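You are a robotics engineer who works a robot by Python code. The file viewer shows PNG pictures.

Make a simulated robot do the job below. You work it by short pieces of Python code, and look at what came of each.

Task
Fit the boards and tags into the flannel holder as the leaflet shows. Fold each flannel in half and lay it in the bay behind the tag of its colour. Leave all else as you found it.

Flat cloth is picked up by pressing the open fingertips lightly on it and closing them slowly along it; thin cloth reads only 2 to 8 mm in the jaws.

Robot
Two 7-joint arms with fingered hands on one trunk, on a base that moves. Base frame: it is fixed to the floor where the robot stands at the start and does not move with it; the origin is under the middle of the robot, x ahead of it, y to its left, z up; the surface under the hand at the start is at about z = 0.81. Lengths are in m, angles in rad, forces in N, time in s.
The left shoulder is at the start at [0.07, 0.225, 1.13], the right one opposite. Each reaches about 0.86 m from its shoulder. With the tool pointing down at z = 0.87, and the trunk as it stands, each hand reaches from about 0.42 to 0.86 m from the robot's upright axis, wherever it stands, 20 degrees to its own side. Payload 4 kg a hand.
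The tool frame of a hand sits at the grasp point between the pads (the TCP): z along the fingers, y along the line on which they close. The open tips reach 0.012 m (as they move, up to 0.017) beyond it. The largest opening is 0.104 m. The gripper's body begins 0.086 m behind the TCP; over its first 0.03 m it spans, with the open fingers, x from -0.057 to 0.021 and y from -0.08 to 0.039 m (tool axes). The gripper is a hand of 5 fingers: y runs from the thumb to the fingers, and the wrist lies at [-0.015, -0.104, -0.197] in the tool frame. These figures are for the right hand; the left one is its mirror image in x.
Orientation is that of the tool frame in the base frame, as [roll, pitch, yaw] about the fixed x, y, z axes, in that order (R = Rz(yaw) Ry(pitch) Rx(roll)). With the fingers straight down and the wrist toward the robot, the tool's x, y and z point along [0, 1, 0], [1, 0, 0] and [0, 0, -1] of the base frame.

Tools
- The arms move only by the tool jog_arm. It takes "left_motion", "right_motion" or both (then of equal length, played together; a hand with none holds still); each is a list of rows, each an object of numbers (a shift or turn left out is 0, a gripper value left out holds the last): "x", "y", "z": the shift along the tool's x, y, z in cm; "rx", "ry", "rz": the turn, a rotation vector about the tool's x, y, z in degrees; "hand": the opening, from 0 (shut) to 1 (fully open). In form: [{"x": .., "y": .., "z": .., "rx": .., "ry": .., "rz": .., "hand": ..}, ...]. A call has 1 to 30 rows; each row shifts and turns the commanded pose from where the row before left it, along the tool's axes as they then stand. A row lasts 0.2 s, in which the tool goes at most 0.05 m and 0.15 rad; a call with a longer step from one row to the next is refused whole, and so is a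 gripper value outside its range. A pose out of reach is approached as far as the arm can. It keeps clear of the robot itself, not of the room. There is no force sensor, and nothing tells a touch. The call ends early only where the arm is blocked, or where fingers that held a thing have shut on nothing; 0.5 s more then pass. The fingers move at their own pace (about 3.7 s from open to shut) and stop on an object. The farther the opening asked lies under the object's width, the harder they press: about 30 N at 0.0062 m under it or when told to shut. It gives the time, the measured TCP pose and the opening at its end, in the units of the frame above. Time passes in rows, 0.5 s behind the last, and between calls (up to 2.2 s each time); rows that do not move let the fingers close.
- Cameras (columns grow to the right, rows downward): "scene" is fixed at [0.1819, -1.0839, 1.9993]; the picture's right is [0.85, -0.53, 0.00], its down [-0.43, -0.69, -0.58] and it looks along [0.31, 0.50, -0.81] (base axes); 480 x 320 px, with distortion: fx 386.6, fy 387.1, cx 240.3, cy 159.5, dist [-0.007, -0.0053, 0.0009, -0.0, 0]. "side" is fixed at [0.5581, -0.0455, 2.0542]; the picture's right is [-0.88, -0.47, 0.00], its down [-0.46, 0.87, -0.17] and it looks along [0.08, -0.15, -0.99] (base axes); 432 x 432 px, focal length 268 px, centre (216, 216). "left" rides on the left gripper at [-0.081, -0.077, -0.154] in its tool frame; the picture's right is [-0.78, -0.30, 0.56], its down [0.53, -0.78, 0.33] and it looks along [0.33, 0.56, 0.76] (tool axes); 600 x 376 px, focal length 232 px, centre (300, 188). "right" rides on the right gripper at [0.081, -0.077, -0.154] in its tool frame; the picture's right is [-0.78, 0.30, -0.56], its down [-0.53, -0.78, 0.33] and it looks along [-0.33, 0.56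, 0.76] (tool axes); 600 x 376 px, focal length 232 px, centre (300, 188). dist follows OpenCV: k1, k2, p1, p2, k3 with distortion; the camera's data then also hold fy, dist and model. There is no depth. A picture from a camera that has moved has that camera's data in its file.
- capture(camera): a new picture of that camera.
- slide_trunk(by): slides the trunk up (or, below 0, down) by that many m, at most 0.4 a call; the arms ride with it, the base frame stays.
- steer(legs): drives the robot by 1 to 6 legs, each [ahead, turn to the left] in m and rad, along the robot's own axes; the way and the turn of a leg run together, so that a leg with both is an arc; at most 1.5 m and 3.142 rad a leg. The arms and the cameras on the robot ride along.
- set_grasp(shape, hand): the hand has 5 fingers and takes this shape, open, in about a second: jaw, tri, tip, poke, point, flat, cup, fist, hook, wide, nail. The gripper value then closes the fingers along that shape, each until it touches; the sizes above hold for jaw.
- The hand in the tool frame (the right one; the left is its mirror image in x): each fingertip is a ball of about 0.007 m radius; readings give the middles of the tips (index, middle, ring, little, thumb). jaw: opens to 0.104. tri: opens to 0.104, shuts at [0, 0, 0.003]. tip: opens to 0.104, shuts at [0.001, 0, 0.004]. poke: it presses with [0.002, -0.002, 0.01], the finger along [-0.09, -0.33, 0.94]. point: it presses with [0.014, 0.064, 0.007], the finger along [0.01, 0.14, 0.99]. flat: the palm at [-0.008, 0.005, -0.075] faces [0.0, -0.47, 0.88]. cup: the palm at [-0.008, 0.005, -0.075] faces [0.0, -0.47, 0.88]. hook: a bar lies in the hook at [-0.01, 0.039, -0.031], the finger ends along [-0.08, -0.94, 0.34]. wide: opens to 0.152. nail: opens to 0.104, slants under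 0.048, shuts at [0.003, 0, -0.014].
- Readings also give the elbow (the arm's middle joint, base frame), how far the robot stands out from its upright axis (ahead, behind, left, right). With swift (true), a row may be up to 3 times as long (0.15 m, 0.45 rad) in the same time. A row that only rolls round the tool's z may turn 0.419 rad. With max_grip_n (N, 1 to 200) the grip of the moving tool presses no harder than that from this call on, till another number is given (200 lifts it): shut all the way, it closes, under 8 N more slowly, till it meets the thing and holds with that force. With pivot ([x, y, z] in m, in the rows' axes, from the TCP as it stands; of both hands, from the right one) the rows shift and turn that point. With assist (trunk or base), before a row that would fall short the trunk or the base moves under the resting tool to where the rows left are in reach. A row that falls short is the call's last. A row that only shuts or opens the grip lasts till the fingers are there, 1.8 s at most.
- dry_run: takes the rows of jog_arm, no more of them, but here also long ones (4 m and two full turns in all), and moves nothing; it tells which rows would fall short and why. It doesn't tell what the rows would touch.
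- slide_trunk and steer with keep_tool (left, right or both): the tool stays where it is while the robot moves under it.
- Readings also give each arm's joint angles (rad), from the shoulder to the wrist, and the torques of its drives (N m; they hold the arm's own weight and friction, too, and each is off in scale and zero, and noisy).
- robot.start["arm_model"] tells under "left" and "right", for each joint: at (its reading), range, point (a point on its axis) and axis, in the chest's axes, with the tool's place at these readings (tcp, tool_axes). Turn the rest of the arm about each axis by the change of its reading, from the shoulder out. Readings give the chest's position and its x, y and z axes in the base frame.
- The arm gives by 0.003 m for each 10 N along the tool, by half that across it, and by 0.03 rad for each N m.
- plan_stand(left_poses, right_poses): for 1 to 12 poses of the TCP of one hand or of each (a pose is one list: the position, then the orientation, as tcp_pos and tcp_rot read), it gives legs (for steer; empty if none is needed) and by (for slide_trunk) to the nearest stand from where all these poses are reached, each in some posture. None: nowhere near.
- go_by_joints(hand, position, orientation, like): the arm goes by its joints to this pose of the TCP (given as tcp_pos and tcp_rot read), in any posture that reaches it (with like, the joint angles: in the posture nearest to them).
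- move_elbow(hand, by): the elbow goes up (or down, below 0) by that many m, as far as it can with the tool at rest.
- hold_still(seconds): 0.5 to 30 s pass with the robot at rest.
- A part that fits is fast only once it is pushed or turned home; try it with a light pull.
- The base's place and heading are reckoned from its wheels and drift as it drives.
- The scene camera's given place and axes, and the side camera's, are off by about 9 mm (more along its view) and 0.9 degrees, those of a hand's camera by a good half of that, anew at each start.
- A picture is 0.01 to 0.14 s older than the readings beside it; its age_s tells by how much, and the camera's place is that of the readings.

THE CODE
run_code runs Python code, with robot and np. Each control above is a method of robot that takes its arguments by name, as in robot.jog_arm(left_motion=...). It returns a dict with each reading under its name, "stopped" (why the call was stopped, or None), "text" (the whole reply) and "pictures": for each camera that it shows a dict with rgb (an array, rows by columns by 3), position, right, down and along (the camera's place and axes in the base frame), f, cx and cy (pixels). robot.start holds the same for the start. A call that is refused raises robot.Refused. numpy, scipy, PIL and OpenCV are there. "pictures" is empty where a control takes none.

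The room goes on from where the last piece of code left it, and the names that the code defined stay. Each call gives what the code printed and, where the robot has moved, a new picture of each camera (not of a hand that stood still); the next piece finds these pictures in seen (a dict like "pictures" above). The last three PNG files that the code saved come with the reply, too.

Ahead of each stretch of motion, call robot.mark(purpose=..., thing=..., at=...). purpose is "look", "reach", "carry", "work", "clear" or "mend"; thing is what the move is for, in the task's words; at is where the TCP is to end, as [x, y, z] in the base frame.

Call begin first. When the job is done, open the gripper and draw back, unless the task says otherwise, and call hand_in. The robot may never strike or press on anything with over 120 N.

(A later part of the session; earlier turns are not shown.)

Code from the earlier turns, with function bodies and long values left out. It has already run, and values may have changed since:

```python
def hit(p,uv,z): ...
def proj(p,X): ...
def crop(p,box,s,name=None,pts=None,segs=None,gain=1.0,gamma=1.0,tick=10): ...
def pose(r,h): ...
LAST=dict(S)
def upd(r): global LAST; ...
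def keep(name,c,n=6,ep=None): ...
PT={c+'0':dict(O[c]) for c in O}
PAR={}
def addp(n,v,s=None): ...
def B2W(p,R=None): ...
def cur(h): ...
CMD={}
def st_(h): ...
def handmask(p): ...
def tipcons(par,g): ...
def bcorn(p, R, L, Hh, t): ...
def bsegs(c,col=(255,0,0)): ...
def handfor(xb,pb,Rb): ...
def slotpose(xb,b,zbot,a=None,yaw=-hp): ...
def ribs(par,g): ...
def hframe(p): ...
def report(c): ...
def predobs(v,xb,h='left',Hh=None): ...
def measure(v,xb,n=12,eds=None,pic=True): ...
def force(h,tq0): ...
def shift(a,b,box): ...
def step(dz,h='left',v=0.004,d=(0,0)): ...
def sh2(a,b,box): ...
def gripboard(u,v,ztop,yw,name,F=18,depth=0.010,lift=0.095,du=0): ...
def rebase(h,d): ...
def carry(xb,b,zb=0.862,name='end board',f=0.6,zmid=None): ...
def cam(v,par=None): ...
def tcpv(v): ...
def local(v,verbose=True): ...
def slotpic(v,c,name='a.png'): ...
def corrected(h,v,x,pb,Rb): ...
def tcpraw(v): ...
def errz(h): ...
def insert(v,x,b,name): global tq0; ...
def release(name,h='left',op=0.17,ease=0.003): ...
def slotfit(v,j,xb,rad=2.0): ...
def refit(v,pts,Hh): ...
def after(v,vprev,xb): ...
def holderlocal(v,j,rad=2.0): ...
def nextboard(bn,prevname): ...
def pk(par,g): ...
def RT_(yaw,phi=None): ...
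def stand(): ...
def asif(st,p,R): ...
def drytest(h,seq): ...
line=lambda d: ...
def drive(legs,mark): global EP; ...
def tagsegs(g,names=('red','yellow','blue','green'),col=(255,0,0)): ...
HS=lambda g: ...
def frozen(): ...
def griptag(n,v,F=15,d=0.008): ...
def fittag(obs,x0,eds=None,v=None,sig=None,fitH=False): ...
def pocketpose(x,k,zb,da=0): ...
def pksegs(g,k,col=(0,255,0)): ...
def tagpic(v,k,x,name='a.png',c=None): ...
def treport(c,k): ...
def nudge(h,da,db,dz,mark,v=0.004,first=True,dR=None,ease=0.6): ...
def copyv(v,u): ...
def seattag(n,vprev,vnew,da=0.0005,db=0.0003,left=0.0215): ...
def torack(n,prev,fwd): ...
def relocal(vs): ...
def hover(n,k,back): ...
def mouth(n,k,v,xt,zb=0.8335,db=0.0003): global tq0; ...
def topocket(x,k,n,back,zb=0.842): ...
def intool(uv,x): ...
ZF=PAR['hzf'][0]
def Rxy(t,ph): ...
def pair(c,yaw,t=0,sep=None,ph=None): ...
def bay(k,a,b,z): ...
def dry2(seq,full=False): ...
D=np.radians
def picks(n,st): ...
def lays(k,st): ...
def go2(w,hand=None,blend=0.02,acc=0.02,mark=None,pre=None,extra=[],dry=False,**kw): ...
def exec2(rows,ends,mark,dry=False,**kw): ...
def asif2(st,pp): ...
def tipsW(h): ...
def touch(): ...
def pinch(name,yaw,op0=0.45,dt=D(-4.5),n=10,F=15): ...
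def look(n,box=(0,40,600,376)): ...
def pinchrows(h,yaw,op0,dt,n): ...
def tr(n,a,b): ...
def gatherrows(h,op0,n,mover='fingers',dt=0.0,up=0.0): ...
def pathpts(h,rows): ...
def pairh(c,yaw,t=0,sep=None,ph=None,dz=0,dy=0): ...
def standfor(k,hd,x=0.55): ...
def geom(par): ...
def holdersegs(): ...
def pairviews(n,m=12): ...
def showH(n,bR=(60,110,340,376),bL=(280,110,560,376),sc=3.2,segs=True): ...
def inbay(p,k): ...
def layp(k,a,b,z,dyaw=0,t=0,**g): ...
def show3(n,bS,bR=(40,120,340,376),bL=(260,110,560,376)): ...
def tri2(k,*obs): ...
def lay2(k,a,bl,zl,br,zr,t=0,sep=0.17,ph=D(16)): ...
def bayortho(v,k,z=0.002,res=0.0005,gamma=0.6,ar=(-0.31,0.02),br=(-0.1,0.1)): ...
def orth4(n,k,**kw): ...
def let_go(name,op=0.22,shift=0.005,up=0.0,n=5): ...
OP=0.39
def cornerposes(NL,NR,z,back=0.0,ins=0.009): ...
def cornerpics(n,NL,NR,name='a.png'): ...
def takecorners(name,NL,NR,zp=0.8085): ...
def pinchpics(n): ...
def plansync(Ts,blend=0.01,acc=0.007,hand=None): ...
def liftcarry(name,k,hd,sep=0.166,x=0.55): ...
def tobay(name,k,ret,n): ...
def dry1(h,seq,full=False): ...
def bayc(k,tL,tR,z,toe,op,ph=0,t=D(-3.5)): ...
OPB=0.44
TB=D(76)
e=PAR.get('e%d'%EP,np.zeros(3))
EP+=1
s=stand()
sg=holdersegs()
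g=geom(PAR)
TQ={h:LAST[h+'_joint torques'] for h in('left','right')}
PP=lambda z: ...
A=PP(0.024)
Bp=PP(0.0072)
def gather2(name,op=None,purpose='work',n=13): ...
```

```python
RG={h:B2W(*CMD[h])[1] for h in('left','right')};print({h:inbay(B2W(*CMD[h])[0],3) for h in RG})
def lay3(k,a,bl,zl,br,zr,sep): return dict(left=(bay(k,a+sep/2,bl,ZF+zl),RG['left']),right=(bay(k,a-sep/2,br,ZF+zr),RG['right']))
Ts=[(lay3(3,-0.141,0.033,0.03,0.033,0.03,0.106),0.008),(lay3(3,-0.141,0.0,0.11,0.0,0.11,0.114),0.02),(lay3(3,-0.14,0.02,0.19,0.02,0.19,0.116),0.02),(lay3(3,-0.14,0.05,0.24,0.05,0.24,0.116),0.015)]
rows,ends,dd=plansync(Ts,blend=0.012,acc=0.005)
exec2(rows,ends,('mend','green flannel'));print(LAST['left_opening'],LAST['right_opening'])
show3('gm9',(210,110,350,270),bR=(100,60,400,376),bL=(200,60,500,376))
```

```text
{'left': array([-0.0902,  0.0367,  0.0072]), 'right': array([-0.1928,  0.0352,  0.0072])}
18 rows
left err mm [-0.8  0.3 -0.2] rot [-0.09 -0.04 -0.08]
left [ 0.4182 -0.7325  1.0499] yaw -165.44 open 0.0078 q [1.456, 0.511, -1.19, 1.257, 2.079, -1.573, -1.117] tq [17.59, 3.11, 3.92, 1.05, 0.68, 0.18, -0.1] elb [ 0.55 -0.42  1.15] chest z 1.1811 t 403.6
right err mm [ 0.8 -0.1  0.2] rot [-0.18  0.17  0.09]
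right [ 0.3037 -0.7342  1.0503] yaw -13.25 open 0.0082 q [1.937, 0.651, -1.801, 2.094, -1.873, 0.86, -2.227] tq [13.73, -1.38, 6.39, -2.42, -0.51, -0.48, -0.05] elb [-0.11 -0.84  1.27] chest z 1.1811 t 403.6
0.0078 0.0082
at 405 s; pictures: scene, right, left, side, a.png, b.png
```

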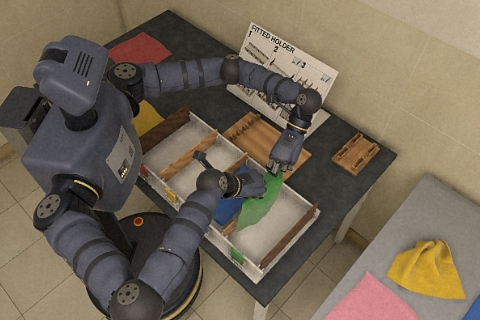

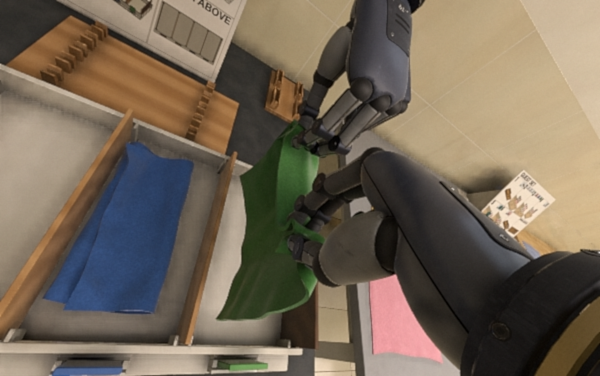

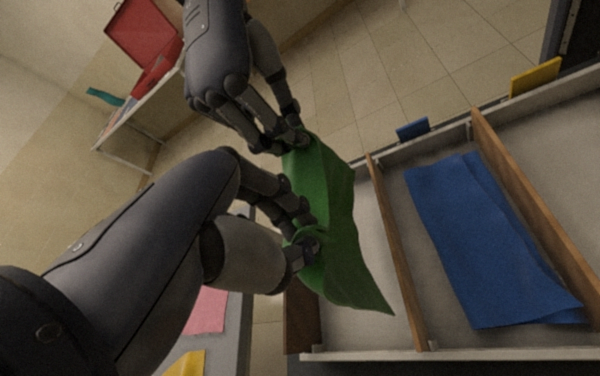

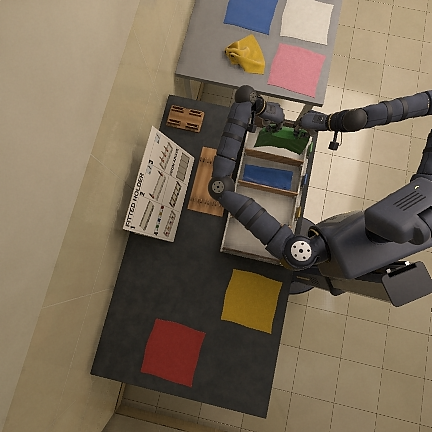

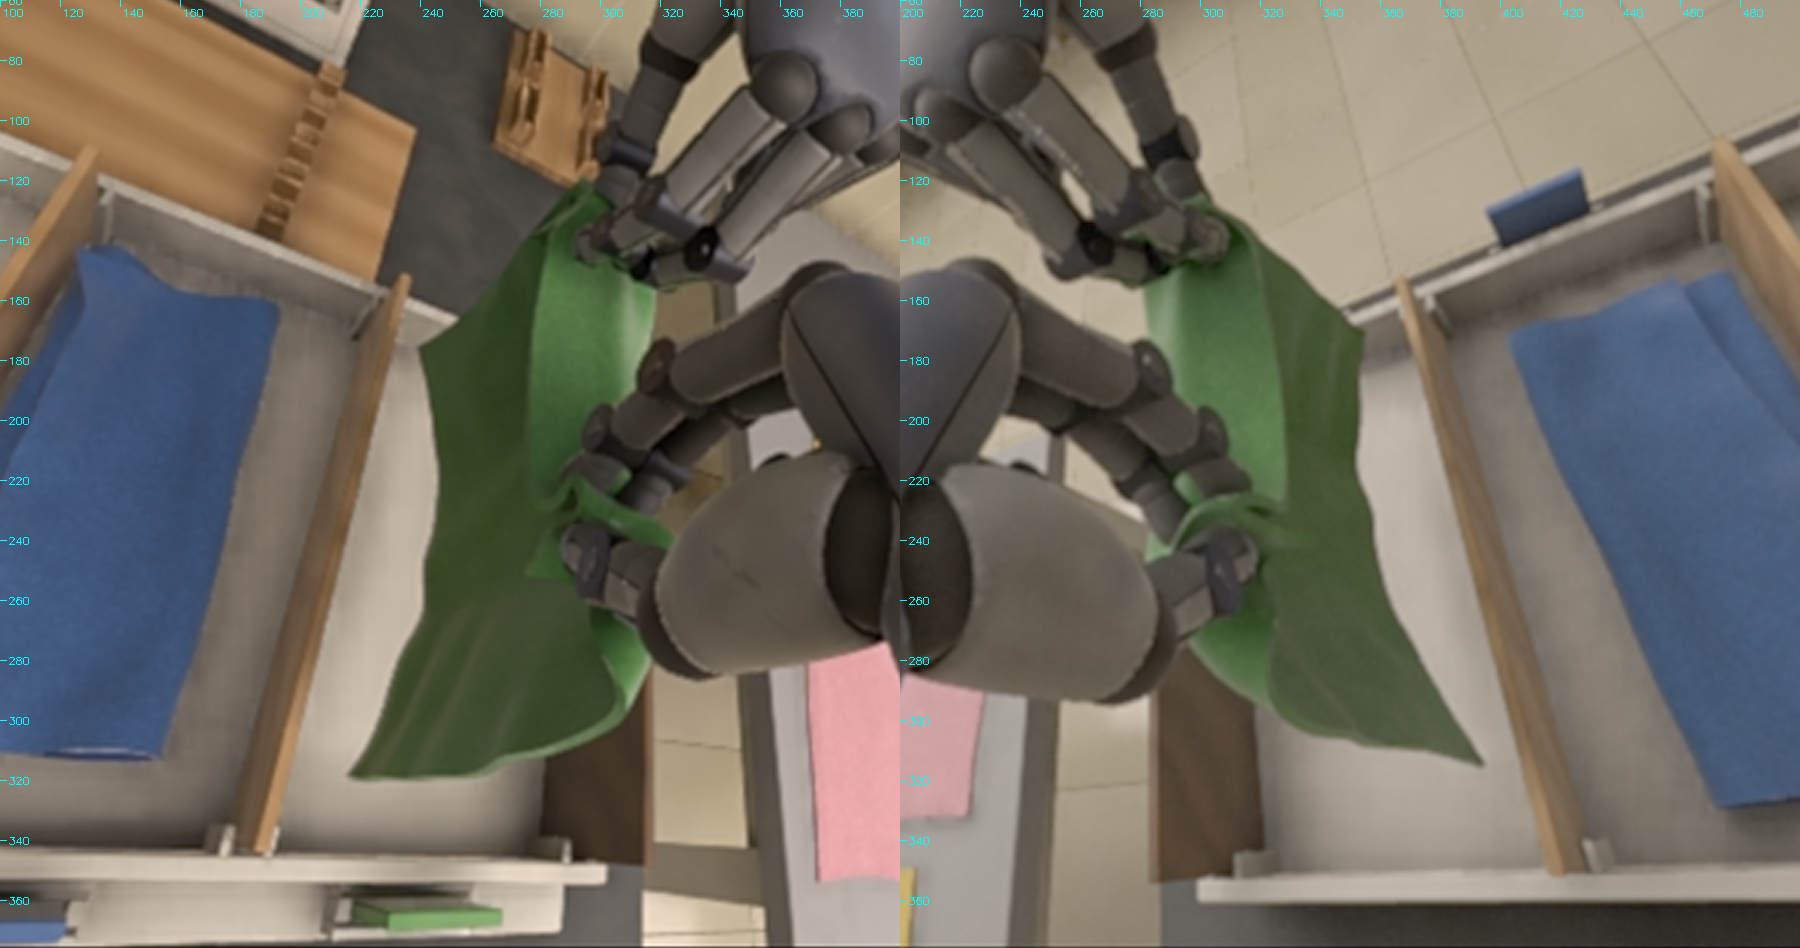

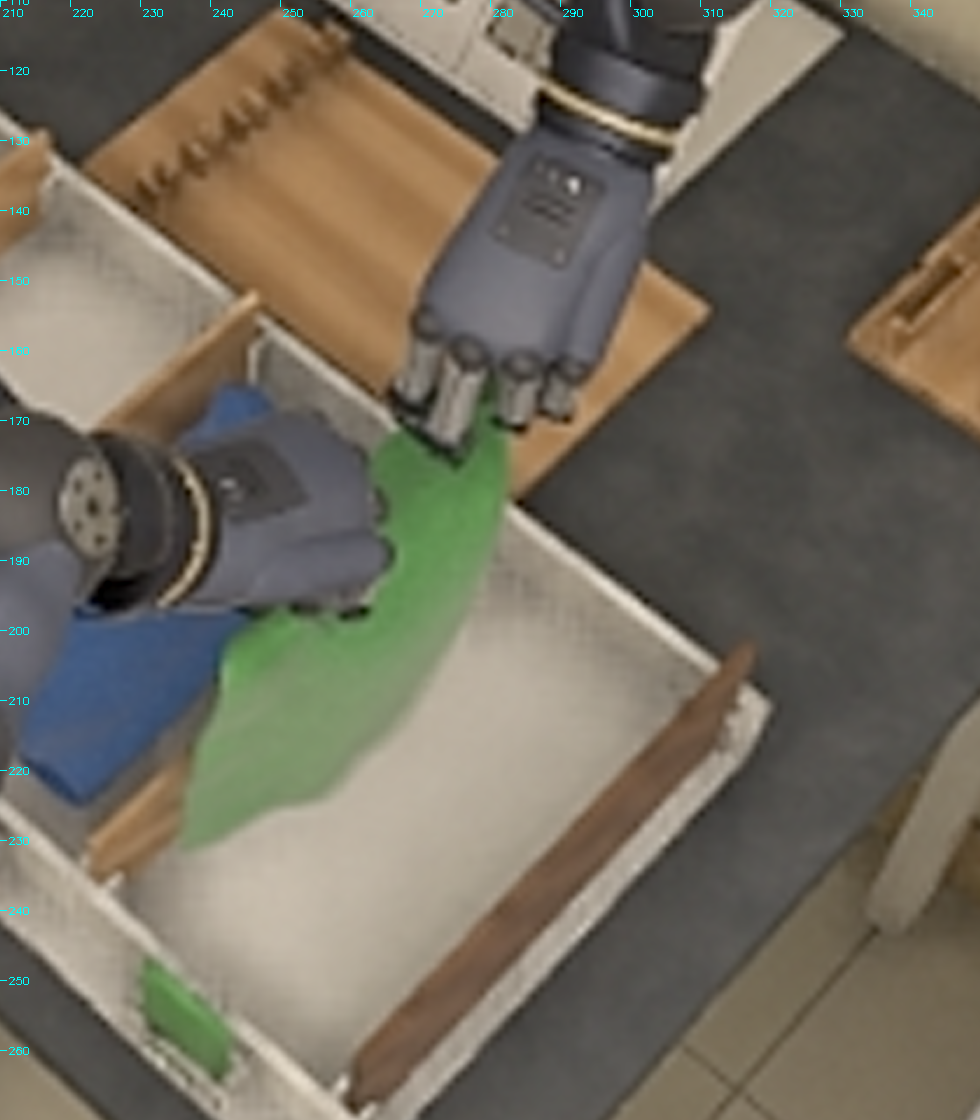

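```python
print(tri2(3,('gm9_R',(240,175.5)),('gm9_L',(394.5,315))));print(tri2(3,('gm9_R',(216.5,318.3)),('gm9_L',(354.7,170))))
print(tri2(3,('gm9_R',(216.5,318.3)),('gm9_L',(354.7,170)),('gm9_S',(236.3,231))))
# top flap tips
print(tri2(3,('gm9_R',(275,251.5)),('gm9_L',(318,140))))
for z in(0.02,0.035):
    print(z,[inbay(hit(cam('gm9_R'),np.array(uv,float),ZF+z),3).tolist() for uv in((243,190),(246,220),(241,250),(240,270),(228,295))])
    print(z,[inbay(hit(cam('gm9_S'),np.array(uv,float),ZF+z),3).tolist() for uv in((247,225.5),(257,223),(262,217),(268,212))])
```

```text
(array([-0.037 ,  0.0588,  0.0575]), [[0.2, 0.0], [0.2, -0.0]])
(array([-0.2523,  0.0519,  0.0682]), [[0.4, 0.0], [0.3, -0.1]])
(array([-0.2503,  0.0514,  0.0699]), [[1.7, -1.9], [-0.2, 0.5], [-1.1, 0.2]])
(array([-0.206 ,  0.0573,  0.2105]), [[-1.5, -0.2], [-1.2, 0.1]])
Traceback (most recent call last):
  File "code171", line 6, in <module>
    print(z,[inbay(hit(cam('gm9_R'),np.array(uv,float),ZF+z),3).tolist() for uv in((243,190),(246,220),(241,250),(240,270),(228,295))])
             ~~~~~^^^^^^^^^^^^^^^^^^^^^^^^^^^^^^^^^^^^^^^^^^^^^
  File "code128", line 4, in inbay
    d=Rz(-HY)@(np.array(p)-bay(k,0,0,0));return np.array([d[0],d[1],d[2]-ZF]).round(4)
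      ~~~~~~~^^~~~~~~~~~~~~~~~~~~~~~~~~~
ValueError: matmul: Input operand 1 has a mismatch in its core dimension 0, with gufunc signature (n?,k),(k,m?)->(n?,m?) (size 1 is different from 3)
at 405 s; pictures: none, as the robot has not moved
```

```python
def edge_pts(v,pts,z,k): return [inbay(np.ravel(hit(cam(v),np.array(uv,float),ZF+z)),k)[:2].round(3).tolist() for uv in pts]
for z in(0.045,0.055,0.065):
    print(z,'R',edge_pts('gm9_R',((243,190),(246,220),(241,250),(240,270),(228,295)),z,3))
    print(z,'L',edge_pts('gm9_L',((353,195),(352,215),(357,235),(360,255),(372,280)),z,3))
    print(z,'S',edge_pts('gm9_S',((247,225.5),(257,223),(262,217),(268,212)),z,3))
```

```text
0.045 R [[-0.055, 0.045], [-0.108, 0.03], [-0.158, 0.029], [-0.187, 0.026], [-0.222, 0.036]]
0.045 L [[-0.221, 0.033], [-0.186, 0.024], [-0.15, 0.027], [-0.119, 0.026], [-0.082, 0.036]]
0.045 S [[-0.202, 0.046], [-0.173, 0.028], [-0.145, 0.03], [-0.118, 0.028]]
0.055 R [[-0.061, 0.048], [-0.112, 0.034], [-0.161, 0.033], [-0.19, 0.029], [-0.224, 0.04]]
0.055 L [[-0.215, 0.036], [-0.181, 0.028], [-0.146, 0.03], [-0.116, 0.029], [-0.08, 0.039]]
0.055 S [[-0.205, 0.042], [-0.176, 0.025], [-0.149, 0.028], [-0.122, 0.025]]
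0.065 R [[-0.067, 0.051], [-0.117, 0.037], [-0.165, 0.036], [-0.192, 0.033], [-0.225, 0.043]]
0.065 L [[-0.209, 0.039], [-0.176, 0.032], [-0.142, 0.034], [-0.113, 0.032], [-0.078, 0.042]]
0.065 S [[-0.209, 0.039], [-0.18, 0.022], [-0.153, 0.025], [-0.126, 0.022]]
at 405 s; pictures: none, as the robot has not moved
```

```python
Ts=[(lay3(3,-0.137,0.058,0.218,0.06,0.213,0.116),0.01),(lay3(3,-0.136,0.066,0.192,0.07,0.186,0.116),0.008),(lay3(3,-0.136,0.05,0.172,0.054,0.166,0.116),0.009),(lay3(3,-0.137,-0.022,0.108,-0.02,0.104,0.116),0.013)]
rows,ends,dd=plansync(Ts,blend=0.005,acc=0.004)
exec2(rows,ends,('mend','green flannel'));print(LAST['left_opening'],LAST['right_opening'])
show3('gn1',(210,150,330,270),bR=(100,60,400,376),bL=(200,60,500,376));orth4('gn1',3,z=0.003)
```

```text
19 rows
left err mm [-1.8  0.4 -0.3] rot [-0.01  0.1  -0.19]
left [ 0.421  -0.8044  0.9178] yaw -165.54 open 0.0078 q [1.33, 0.239, -1.258, 0.773, 1.976, -1.506, -1.445] tq [19.98, 2.28, 2.3, 1.57, 0.72, -0.08, -0.1] elb [ 0.49 -0.49  1.11] chest z 1.1791 t 409.2
right err mm [ 0.9 -0.1 -0.1] rot [-0.07  0.14  0.09]
right [ 0.3076 -0.8043  0.914 ] yaw -13.26 open 0.0082 q [1.702, 0.66, -1.99, 1.892, -2.131, 0.592, -2.285] tq [15.34, -1.72, 7.08, -0.89, -0.47, -0.52, 0.02] elb [-0.11 -0.85  1.21] chest z 1.1791 t 409.2
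0.0078 0.0082
at 409 s; pictures: scene, right, left, side, a.png, b.png, c.png
```

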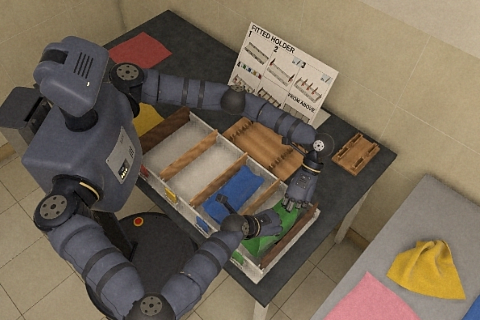

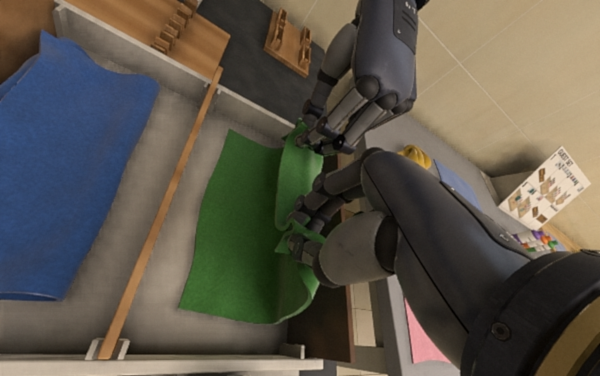

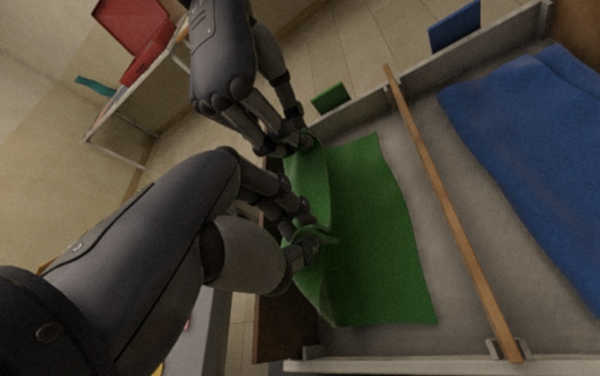

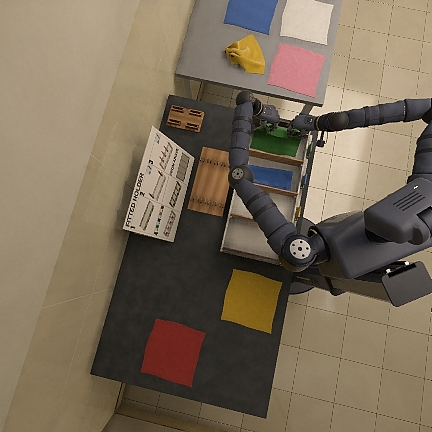

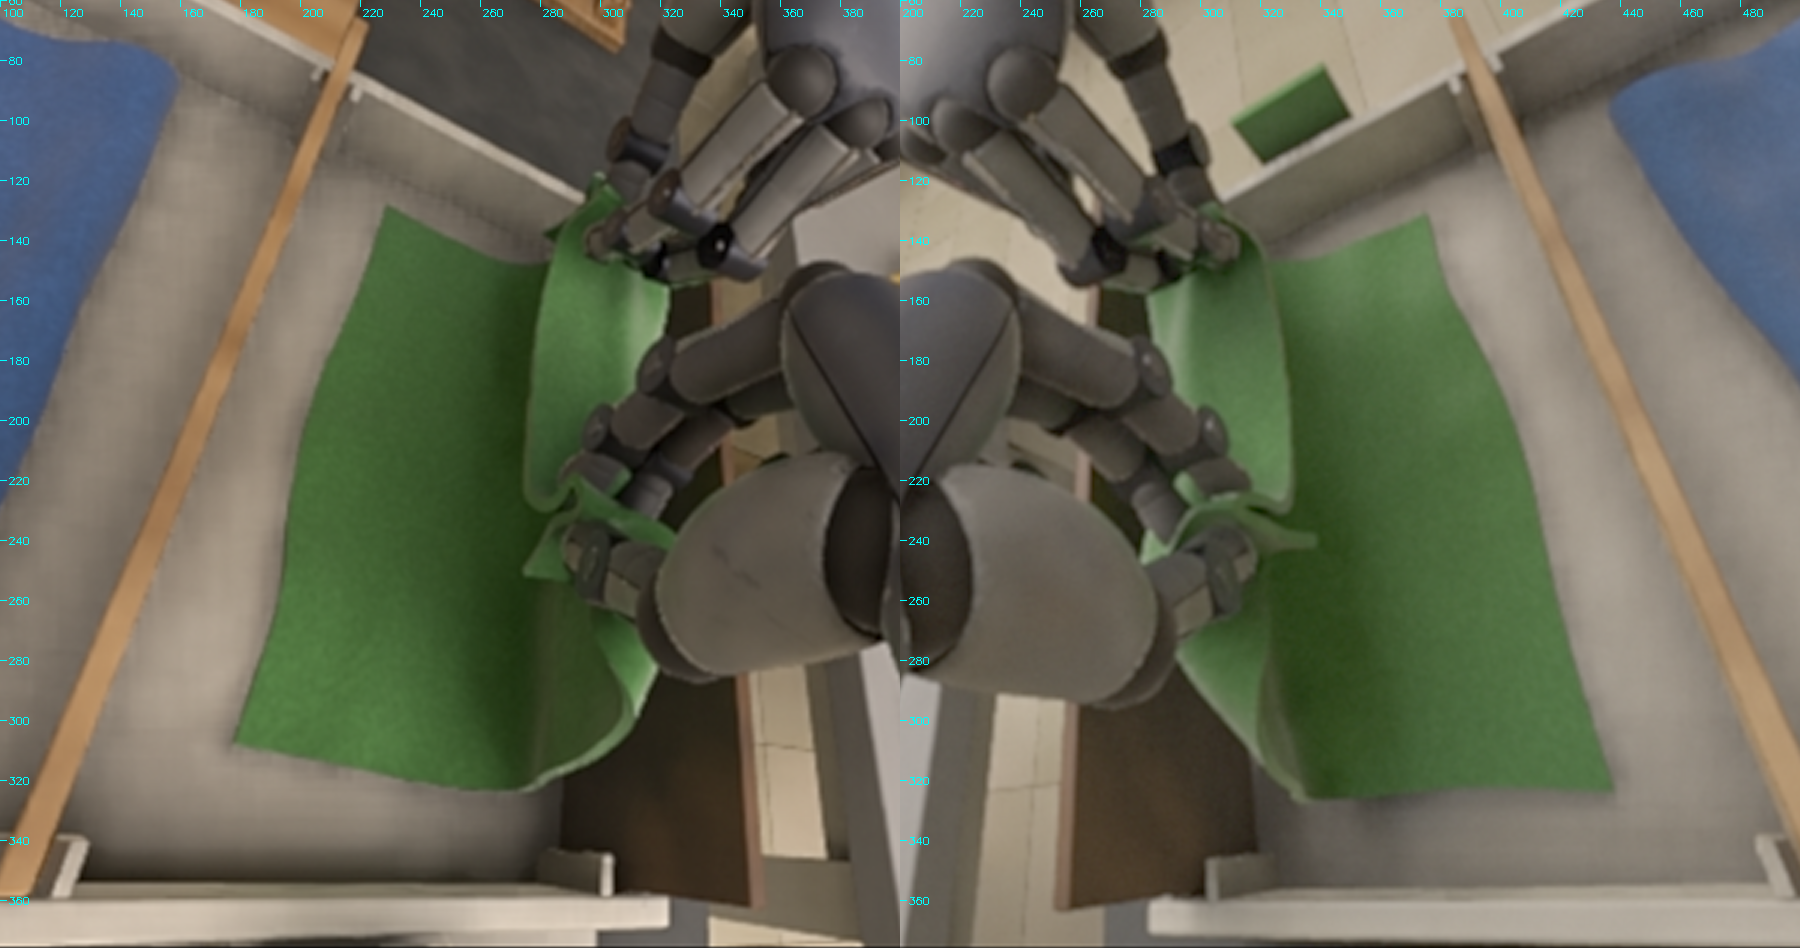

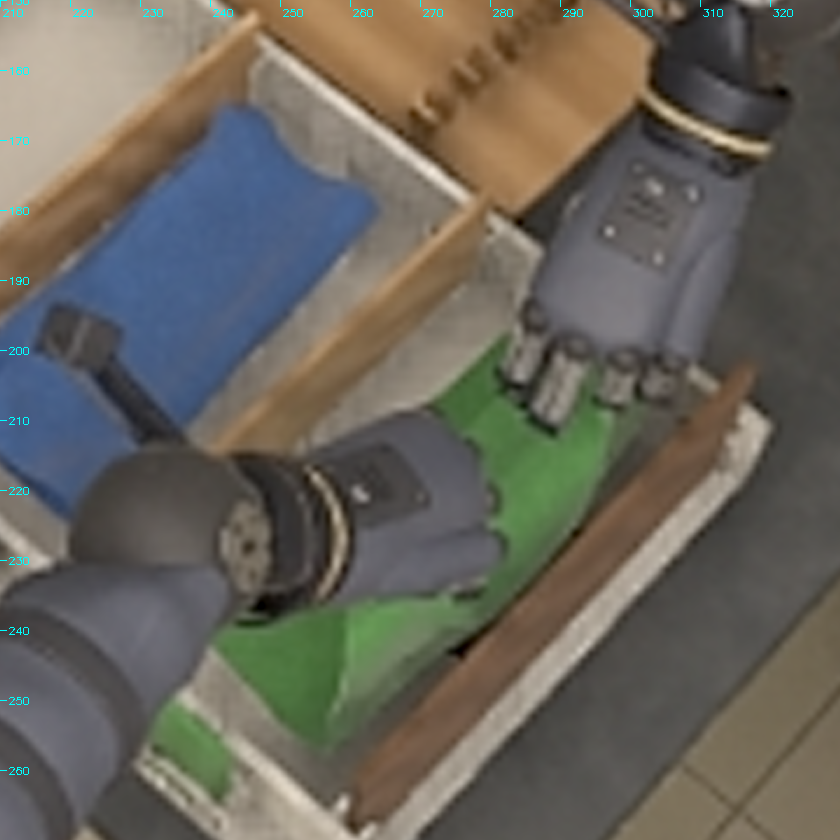

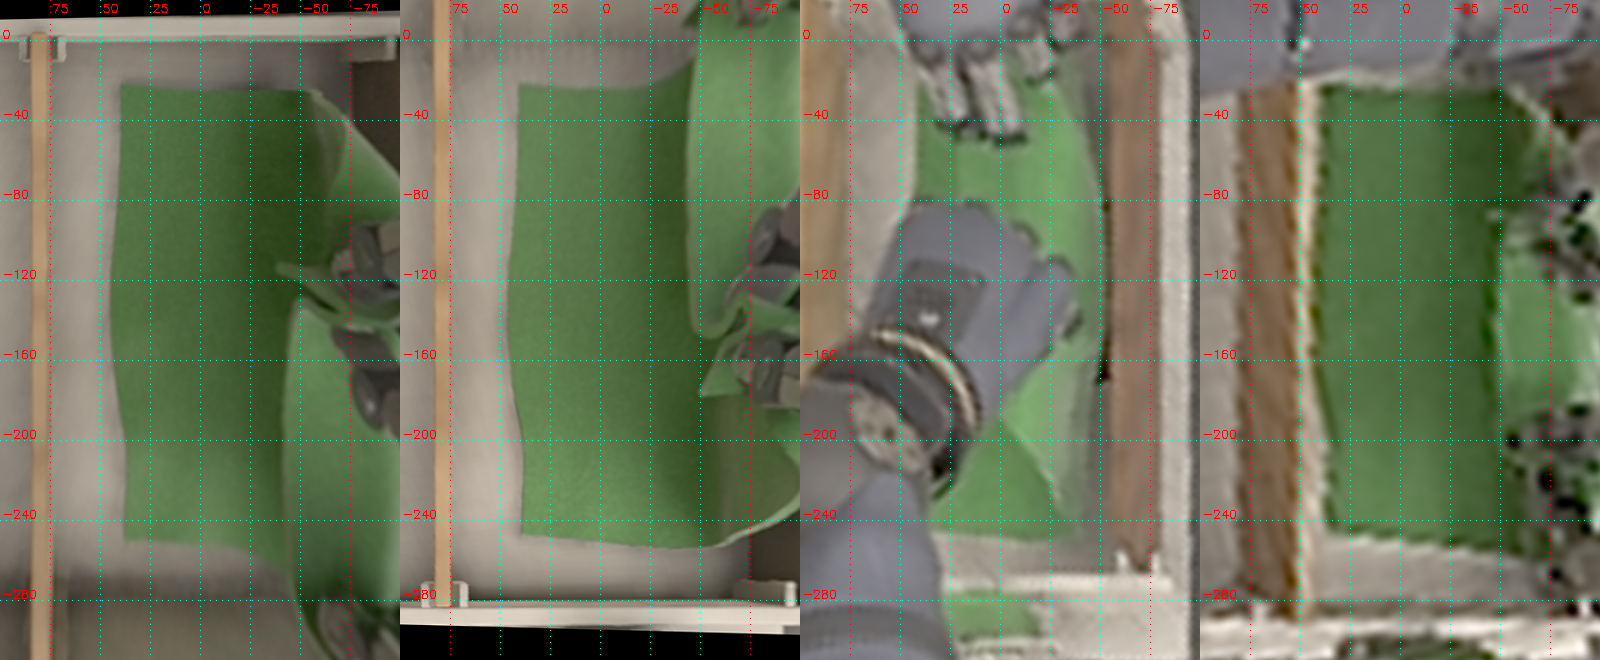

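```python
def lay4(k,a,bl,zl,br,zr,sep,dt=0):
    T=lay3(k,a,bl,zl,br,zr,sep);return {h:(T[h][0],T[h][1]@Rxy(dt,0)) for h in T}
Ts=[(lay4(3,-0.137,-0.021,0.088,-0.02,0.086,0.122,D(3)),0.009),(lay4(3,-0.137,-0.012,0.073,-0.011,0.072,0.128,D(6)),0.009),(lay4(3,-0.137,0.002,0.06,0.004,0.06,0.132,D(9)),0.009)]
rows,ends,dd=plansync(Ts,blend=0.006,acc=0.004)
exec2(rows,ends,('mend','green flannel'));print(LAST['left_opening'],LAST['right_opening'])
show3('gn2',(210,150,330,270),bR=(100,60,400,376),bL=(200,60,500,376));orth4('gn2',3,z=0.015)
```

```text
8 rows
left err mm [-3.5 -0.3 -0.3] rot [-0.15  0.18 -0.3 ]
left [ 0.427  -0.781   0.8698] yaw -165.96 open 0.0076 q [1.29, 0.305, -1.363, 0.939, 1.878, -1.405, -1.381] tq [19.66, 5.93, 2.72, -0.36, -0.55, -0.13, -0.25] elb [ 0.51 -0.47  1.1 ] chest z 1.1812 t 411.2
right err mm [2.4 0.3 0.7] rot [ 0.11 -0.41  0.24]
right [ 0.3009 -0.7799  0.8708] yaw -12.79 open 0.008 q [1.663, 0.562, -2.033, 1.845, -2.053, 0.654, -2.307] tq [15.32, 0.76, 4.77, 0.46, 0.0, 0.58, -0.17] elb [-0.07 -0.85  1.2 ] chest z 1.1812 t 411.2
0.0076 0.008
at 411 s; pictures: scene, right, left, side, a.png, b.png, c.png
```

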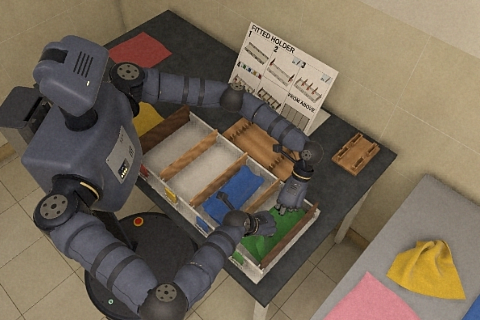

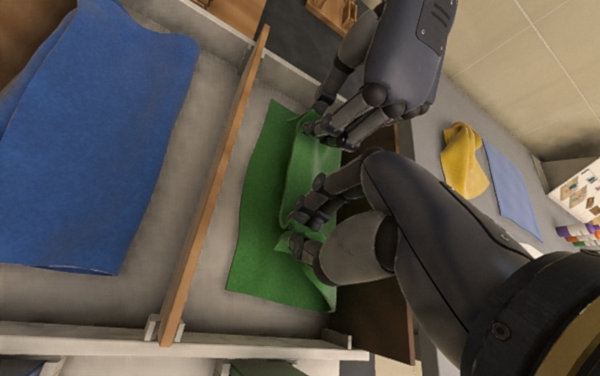

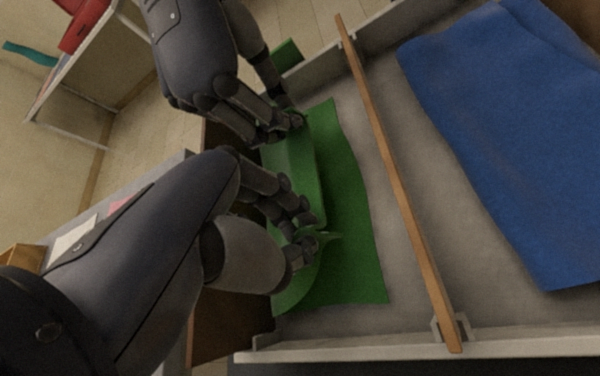

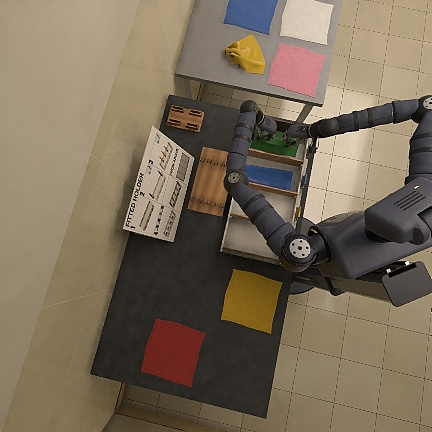

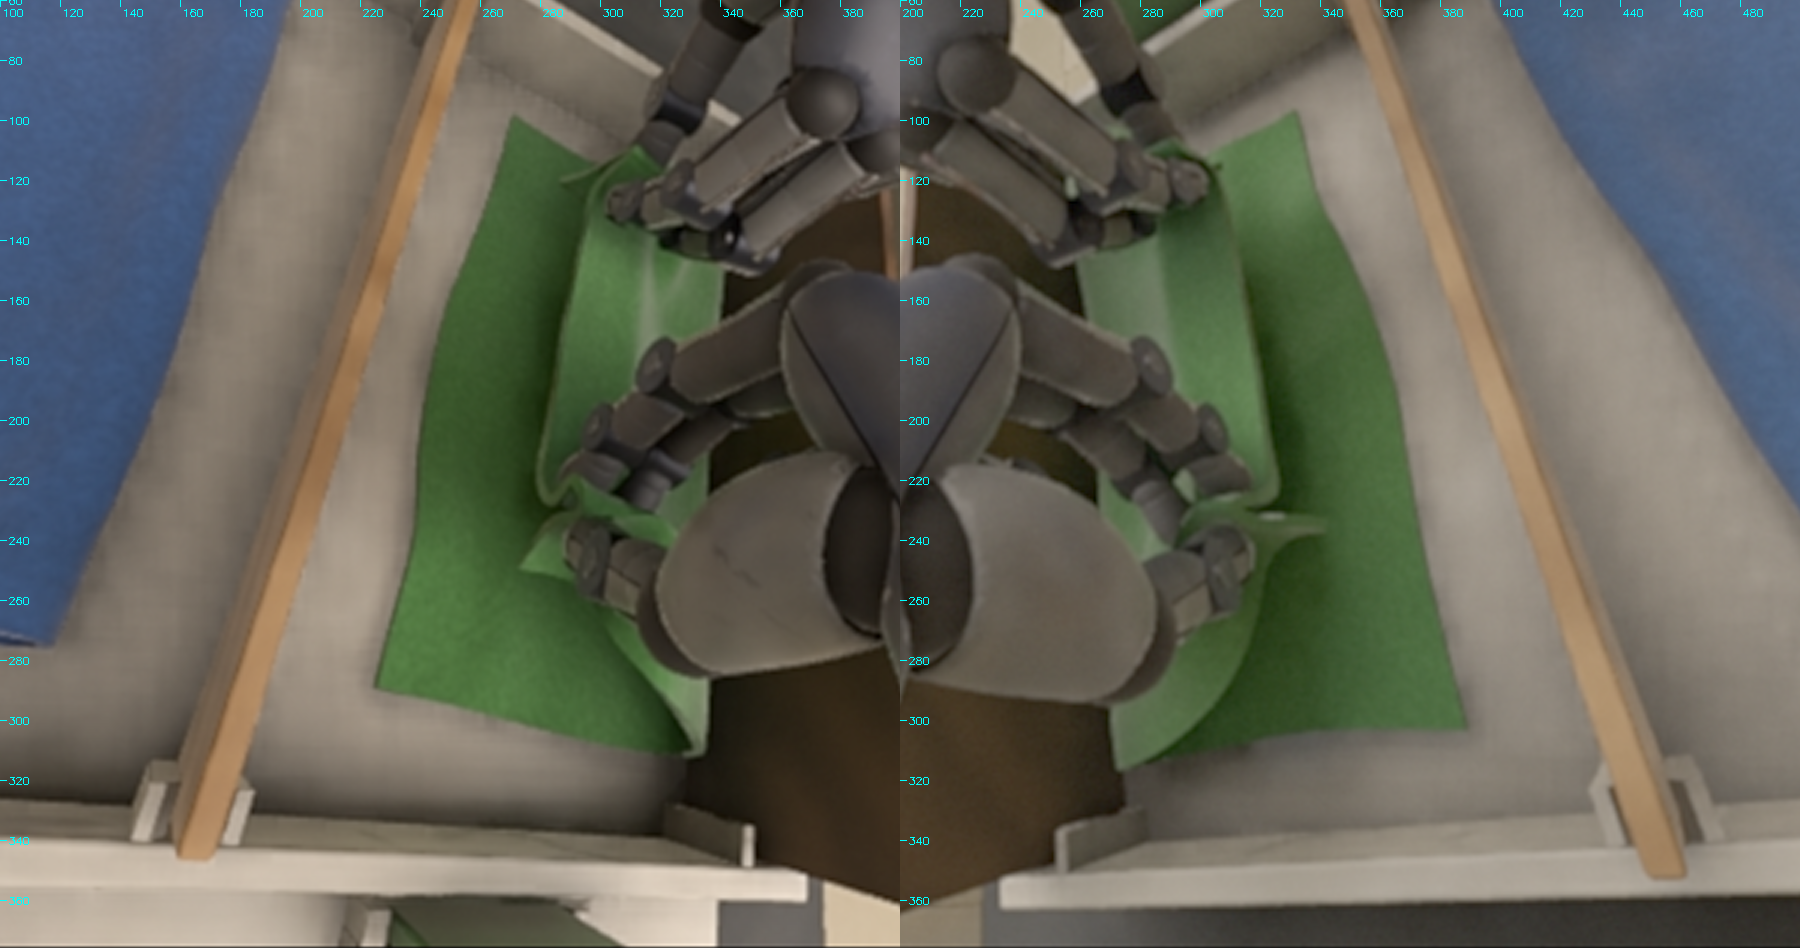

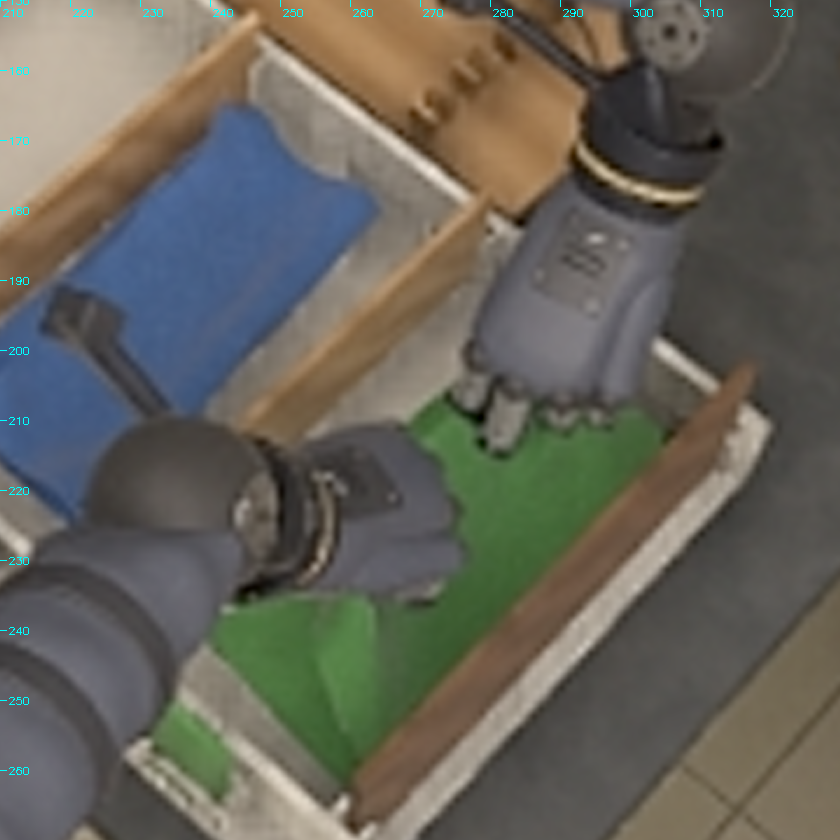

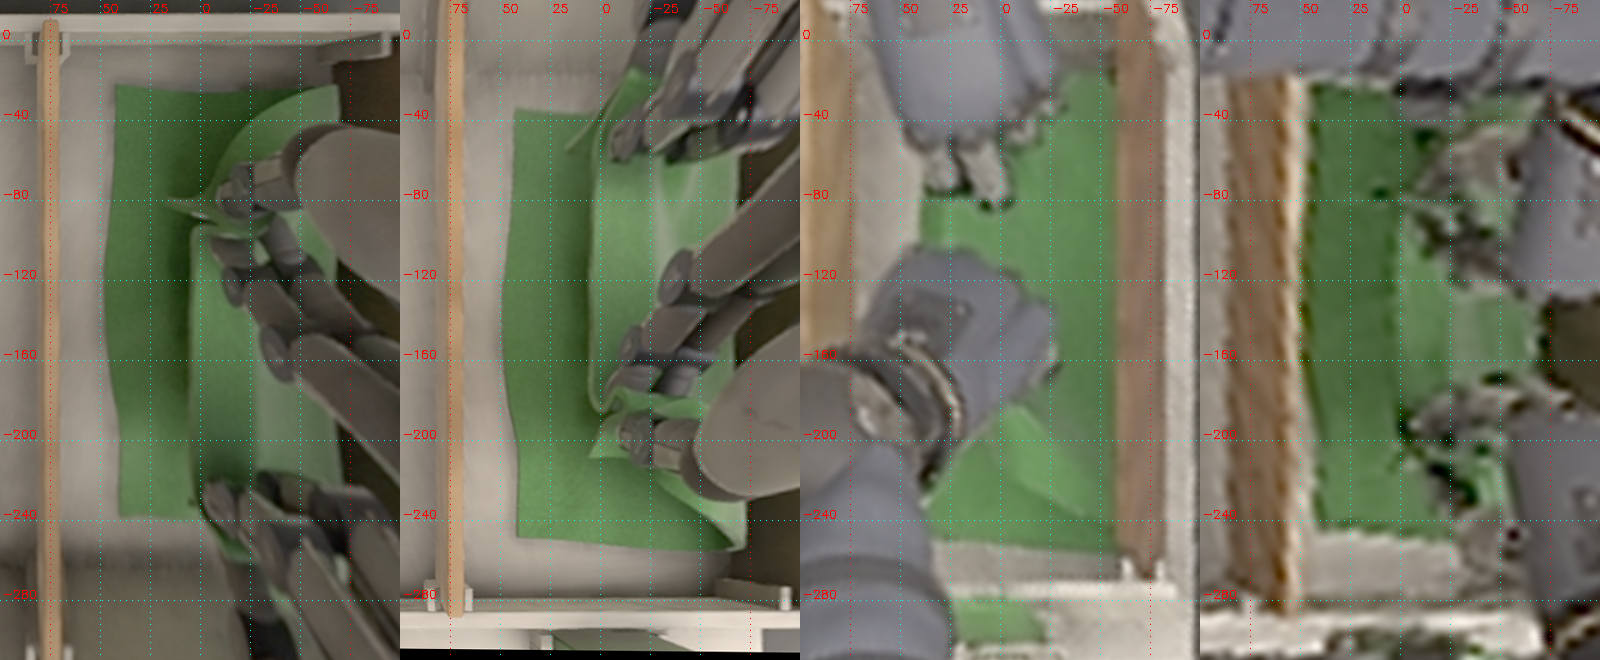

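```python
Ts=[(lay4(3,-0.137,0.003,0.06,0.005,0.06,0.127,D(9)),0.002),(lay4(3,-0.137,0.003,0.068,0.005,0.068,0.146,D(7)),0.004)]
rows,ends,dd=plansync(Ts,blend=0.001,acc=0.004);n=len(rows['left']);print(n,dd.round(3))
for h in rows:
    for i,row in enumerate(rows[h]): row['hand']=float(min(0.3,0.12+0.05*i))
exec2(rows,ends,('clear','green flannel'));print(LAST['left_opening'],LAST['right_opening'])
show3('gn3',(210,150,330,270),bR=(100,60,400,376),bL=(200,60,500,376));orth4('gn3',3,z=0.005)
```

```text
5 [0.132 0.129 0.131 0.136 0.141 0.146]
5 rows
left err mm [-1.   0.5  0.2] rot [ 0.1  -0.28 -0.09]
left [ 0.4365 -0.7792  0.8783] yaw -165.69 open 0.0289 q [1.295, 0.318, -1.34, 0.916, 1.897, -1.433, -1.403] tq [19.23, 1.76, 2.97, 1.2, 0.69, -0.26, -0.16] elb [ 0.51 -0.47  1.1 ] chest z 1.1812 t 412.7
right err mm [0.8 0.6 0.3] rot [ 0.15  0.1  -0.14]
right [ 0.2923 -0.7787  0.8784] yaw -13.25 open 0.031 q [1.665, 0.606, -2.023, 1.899, -2.108, 0.663, -2.264] tq [15.81, -1.01, 6.83, -0.47, -0.28, -0.41, -0.07] elb [-0.09 -0.85  1.2 ] chest z 1.1812 t 412.7
0.0289 0.031
at 413 s; pictures: scene, right, left, side, a.png, b.png, c.png
```

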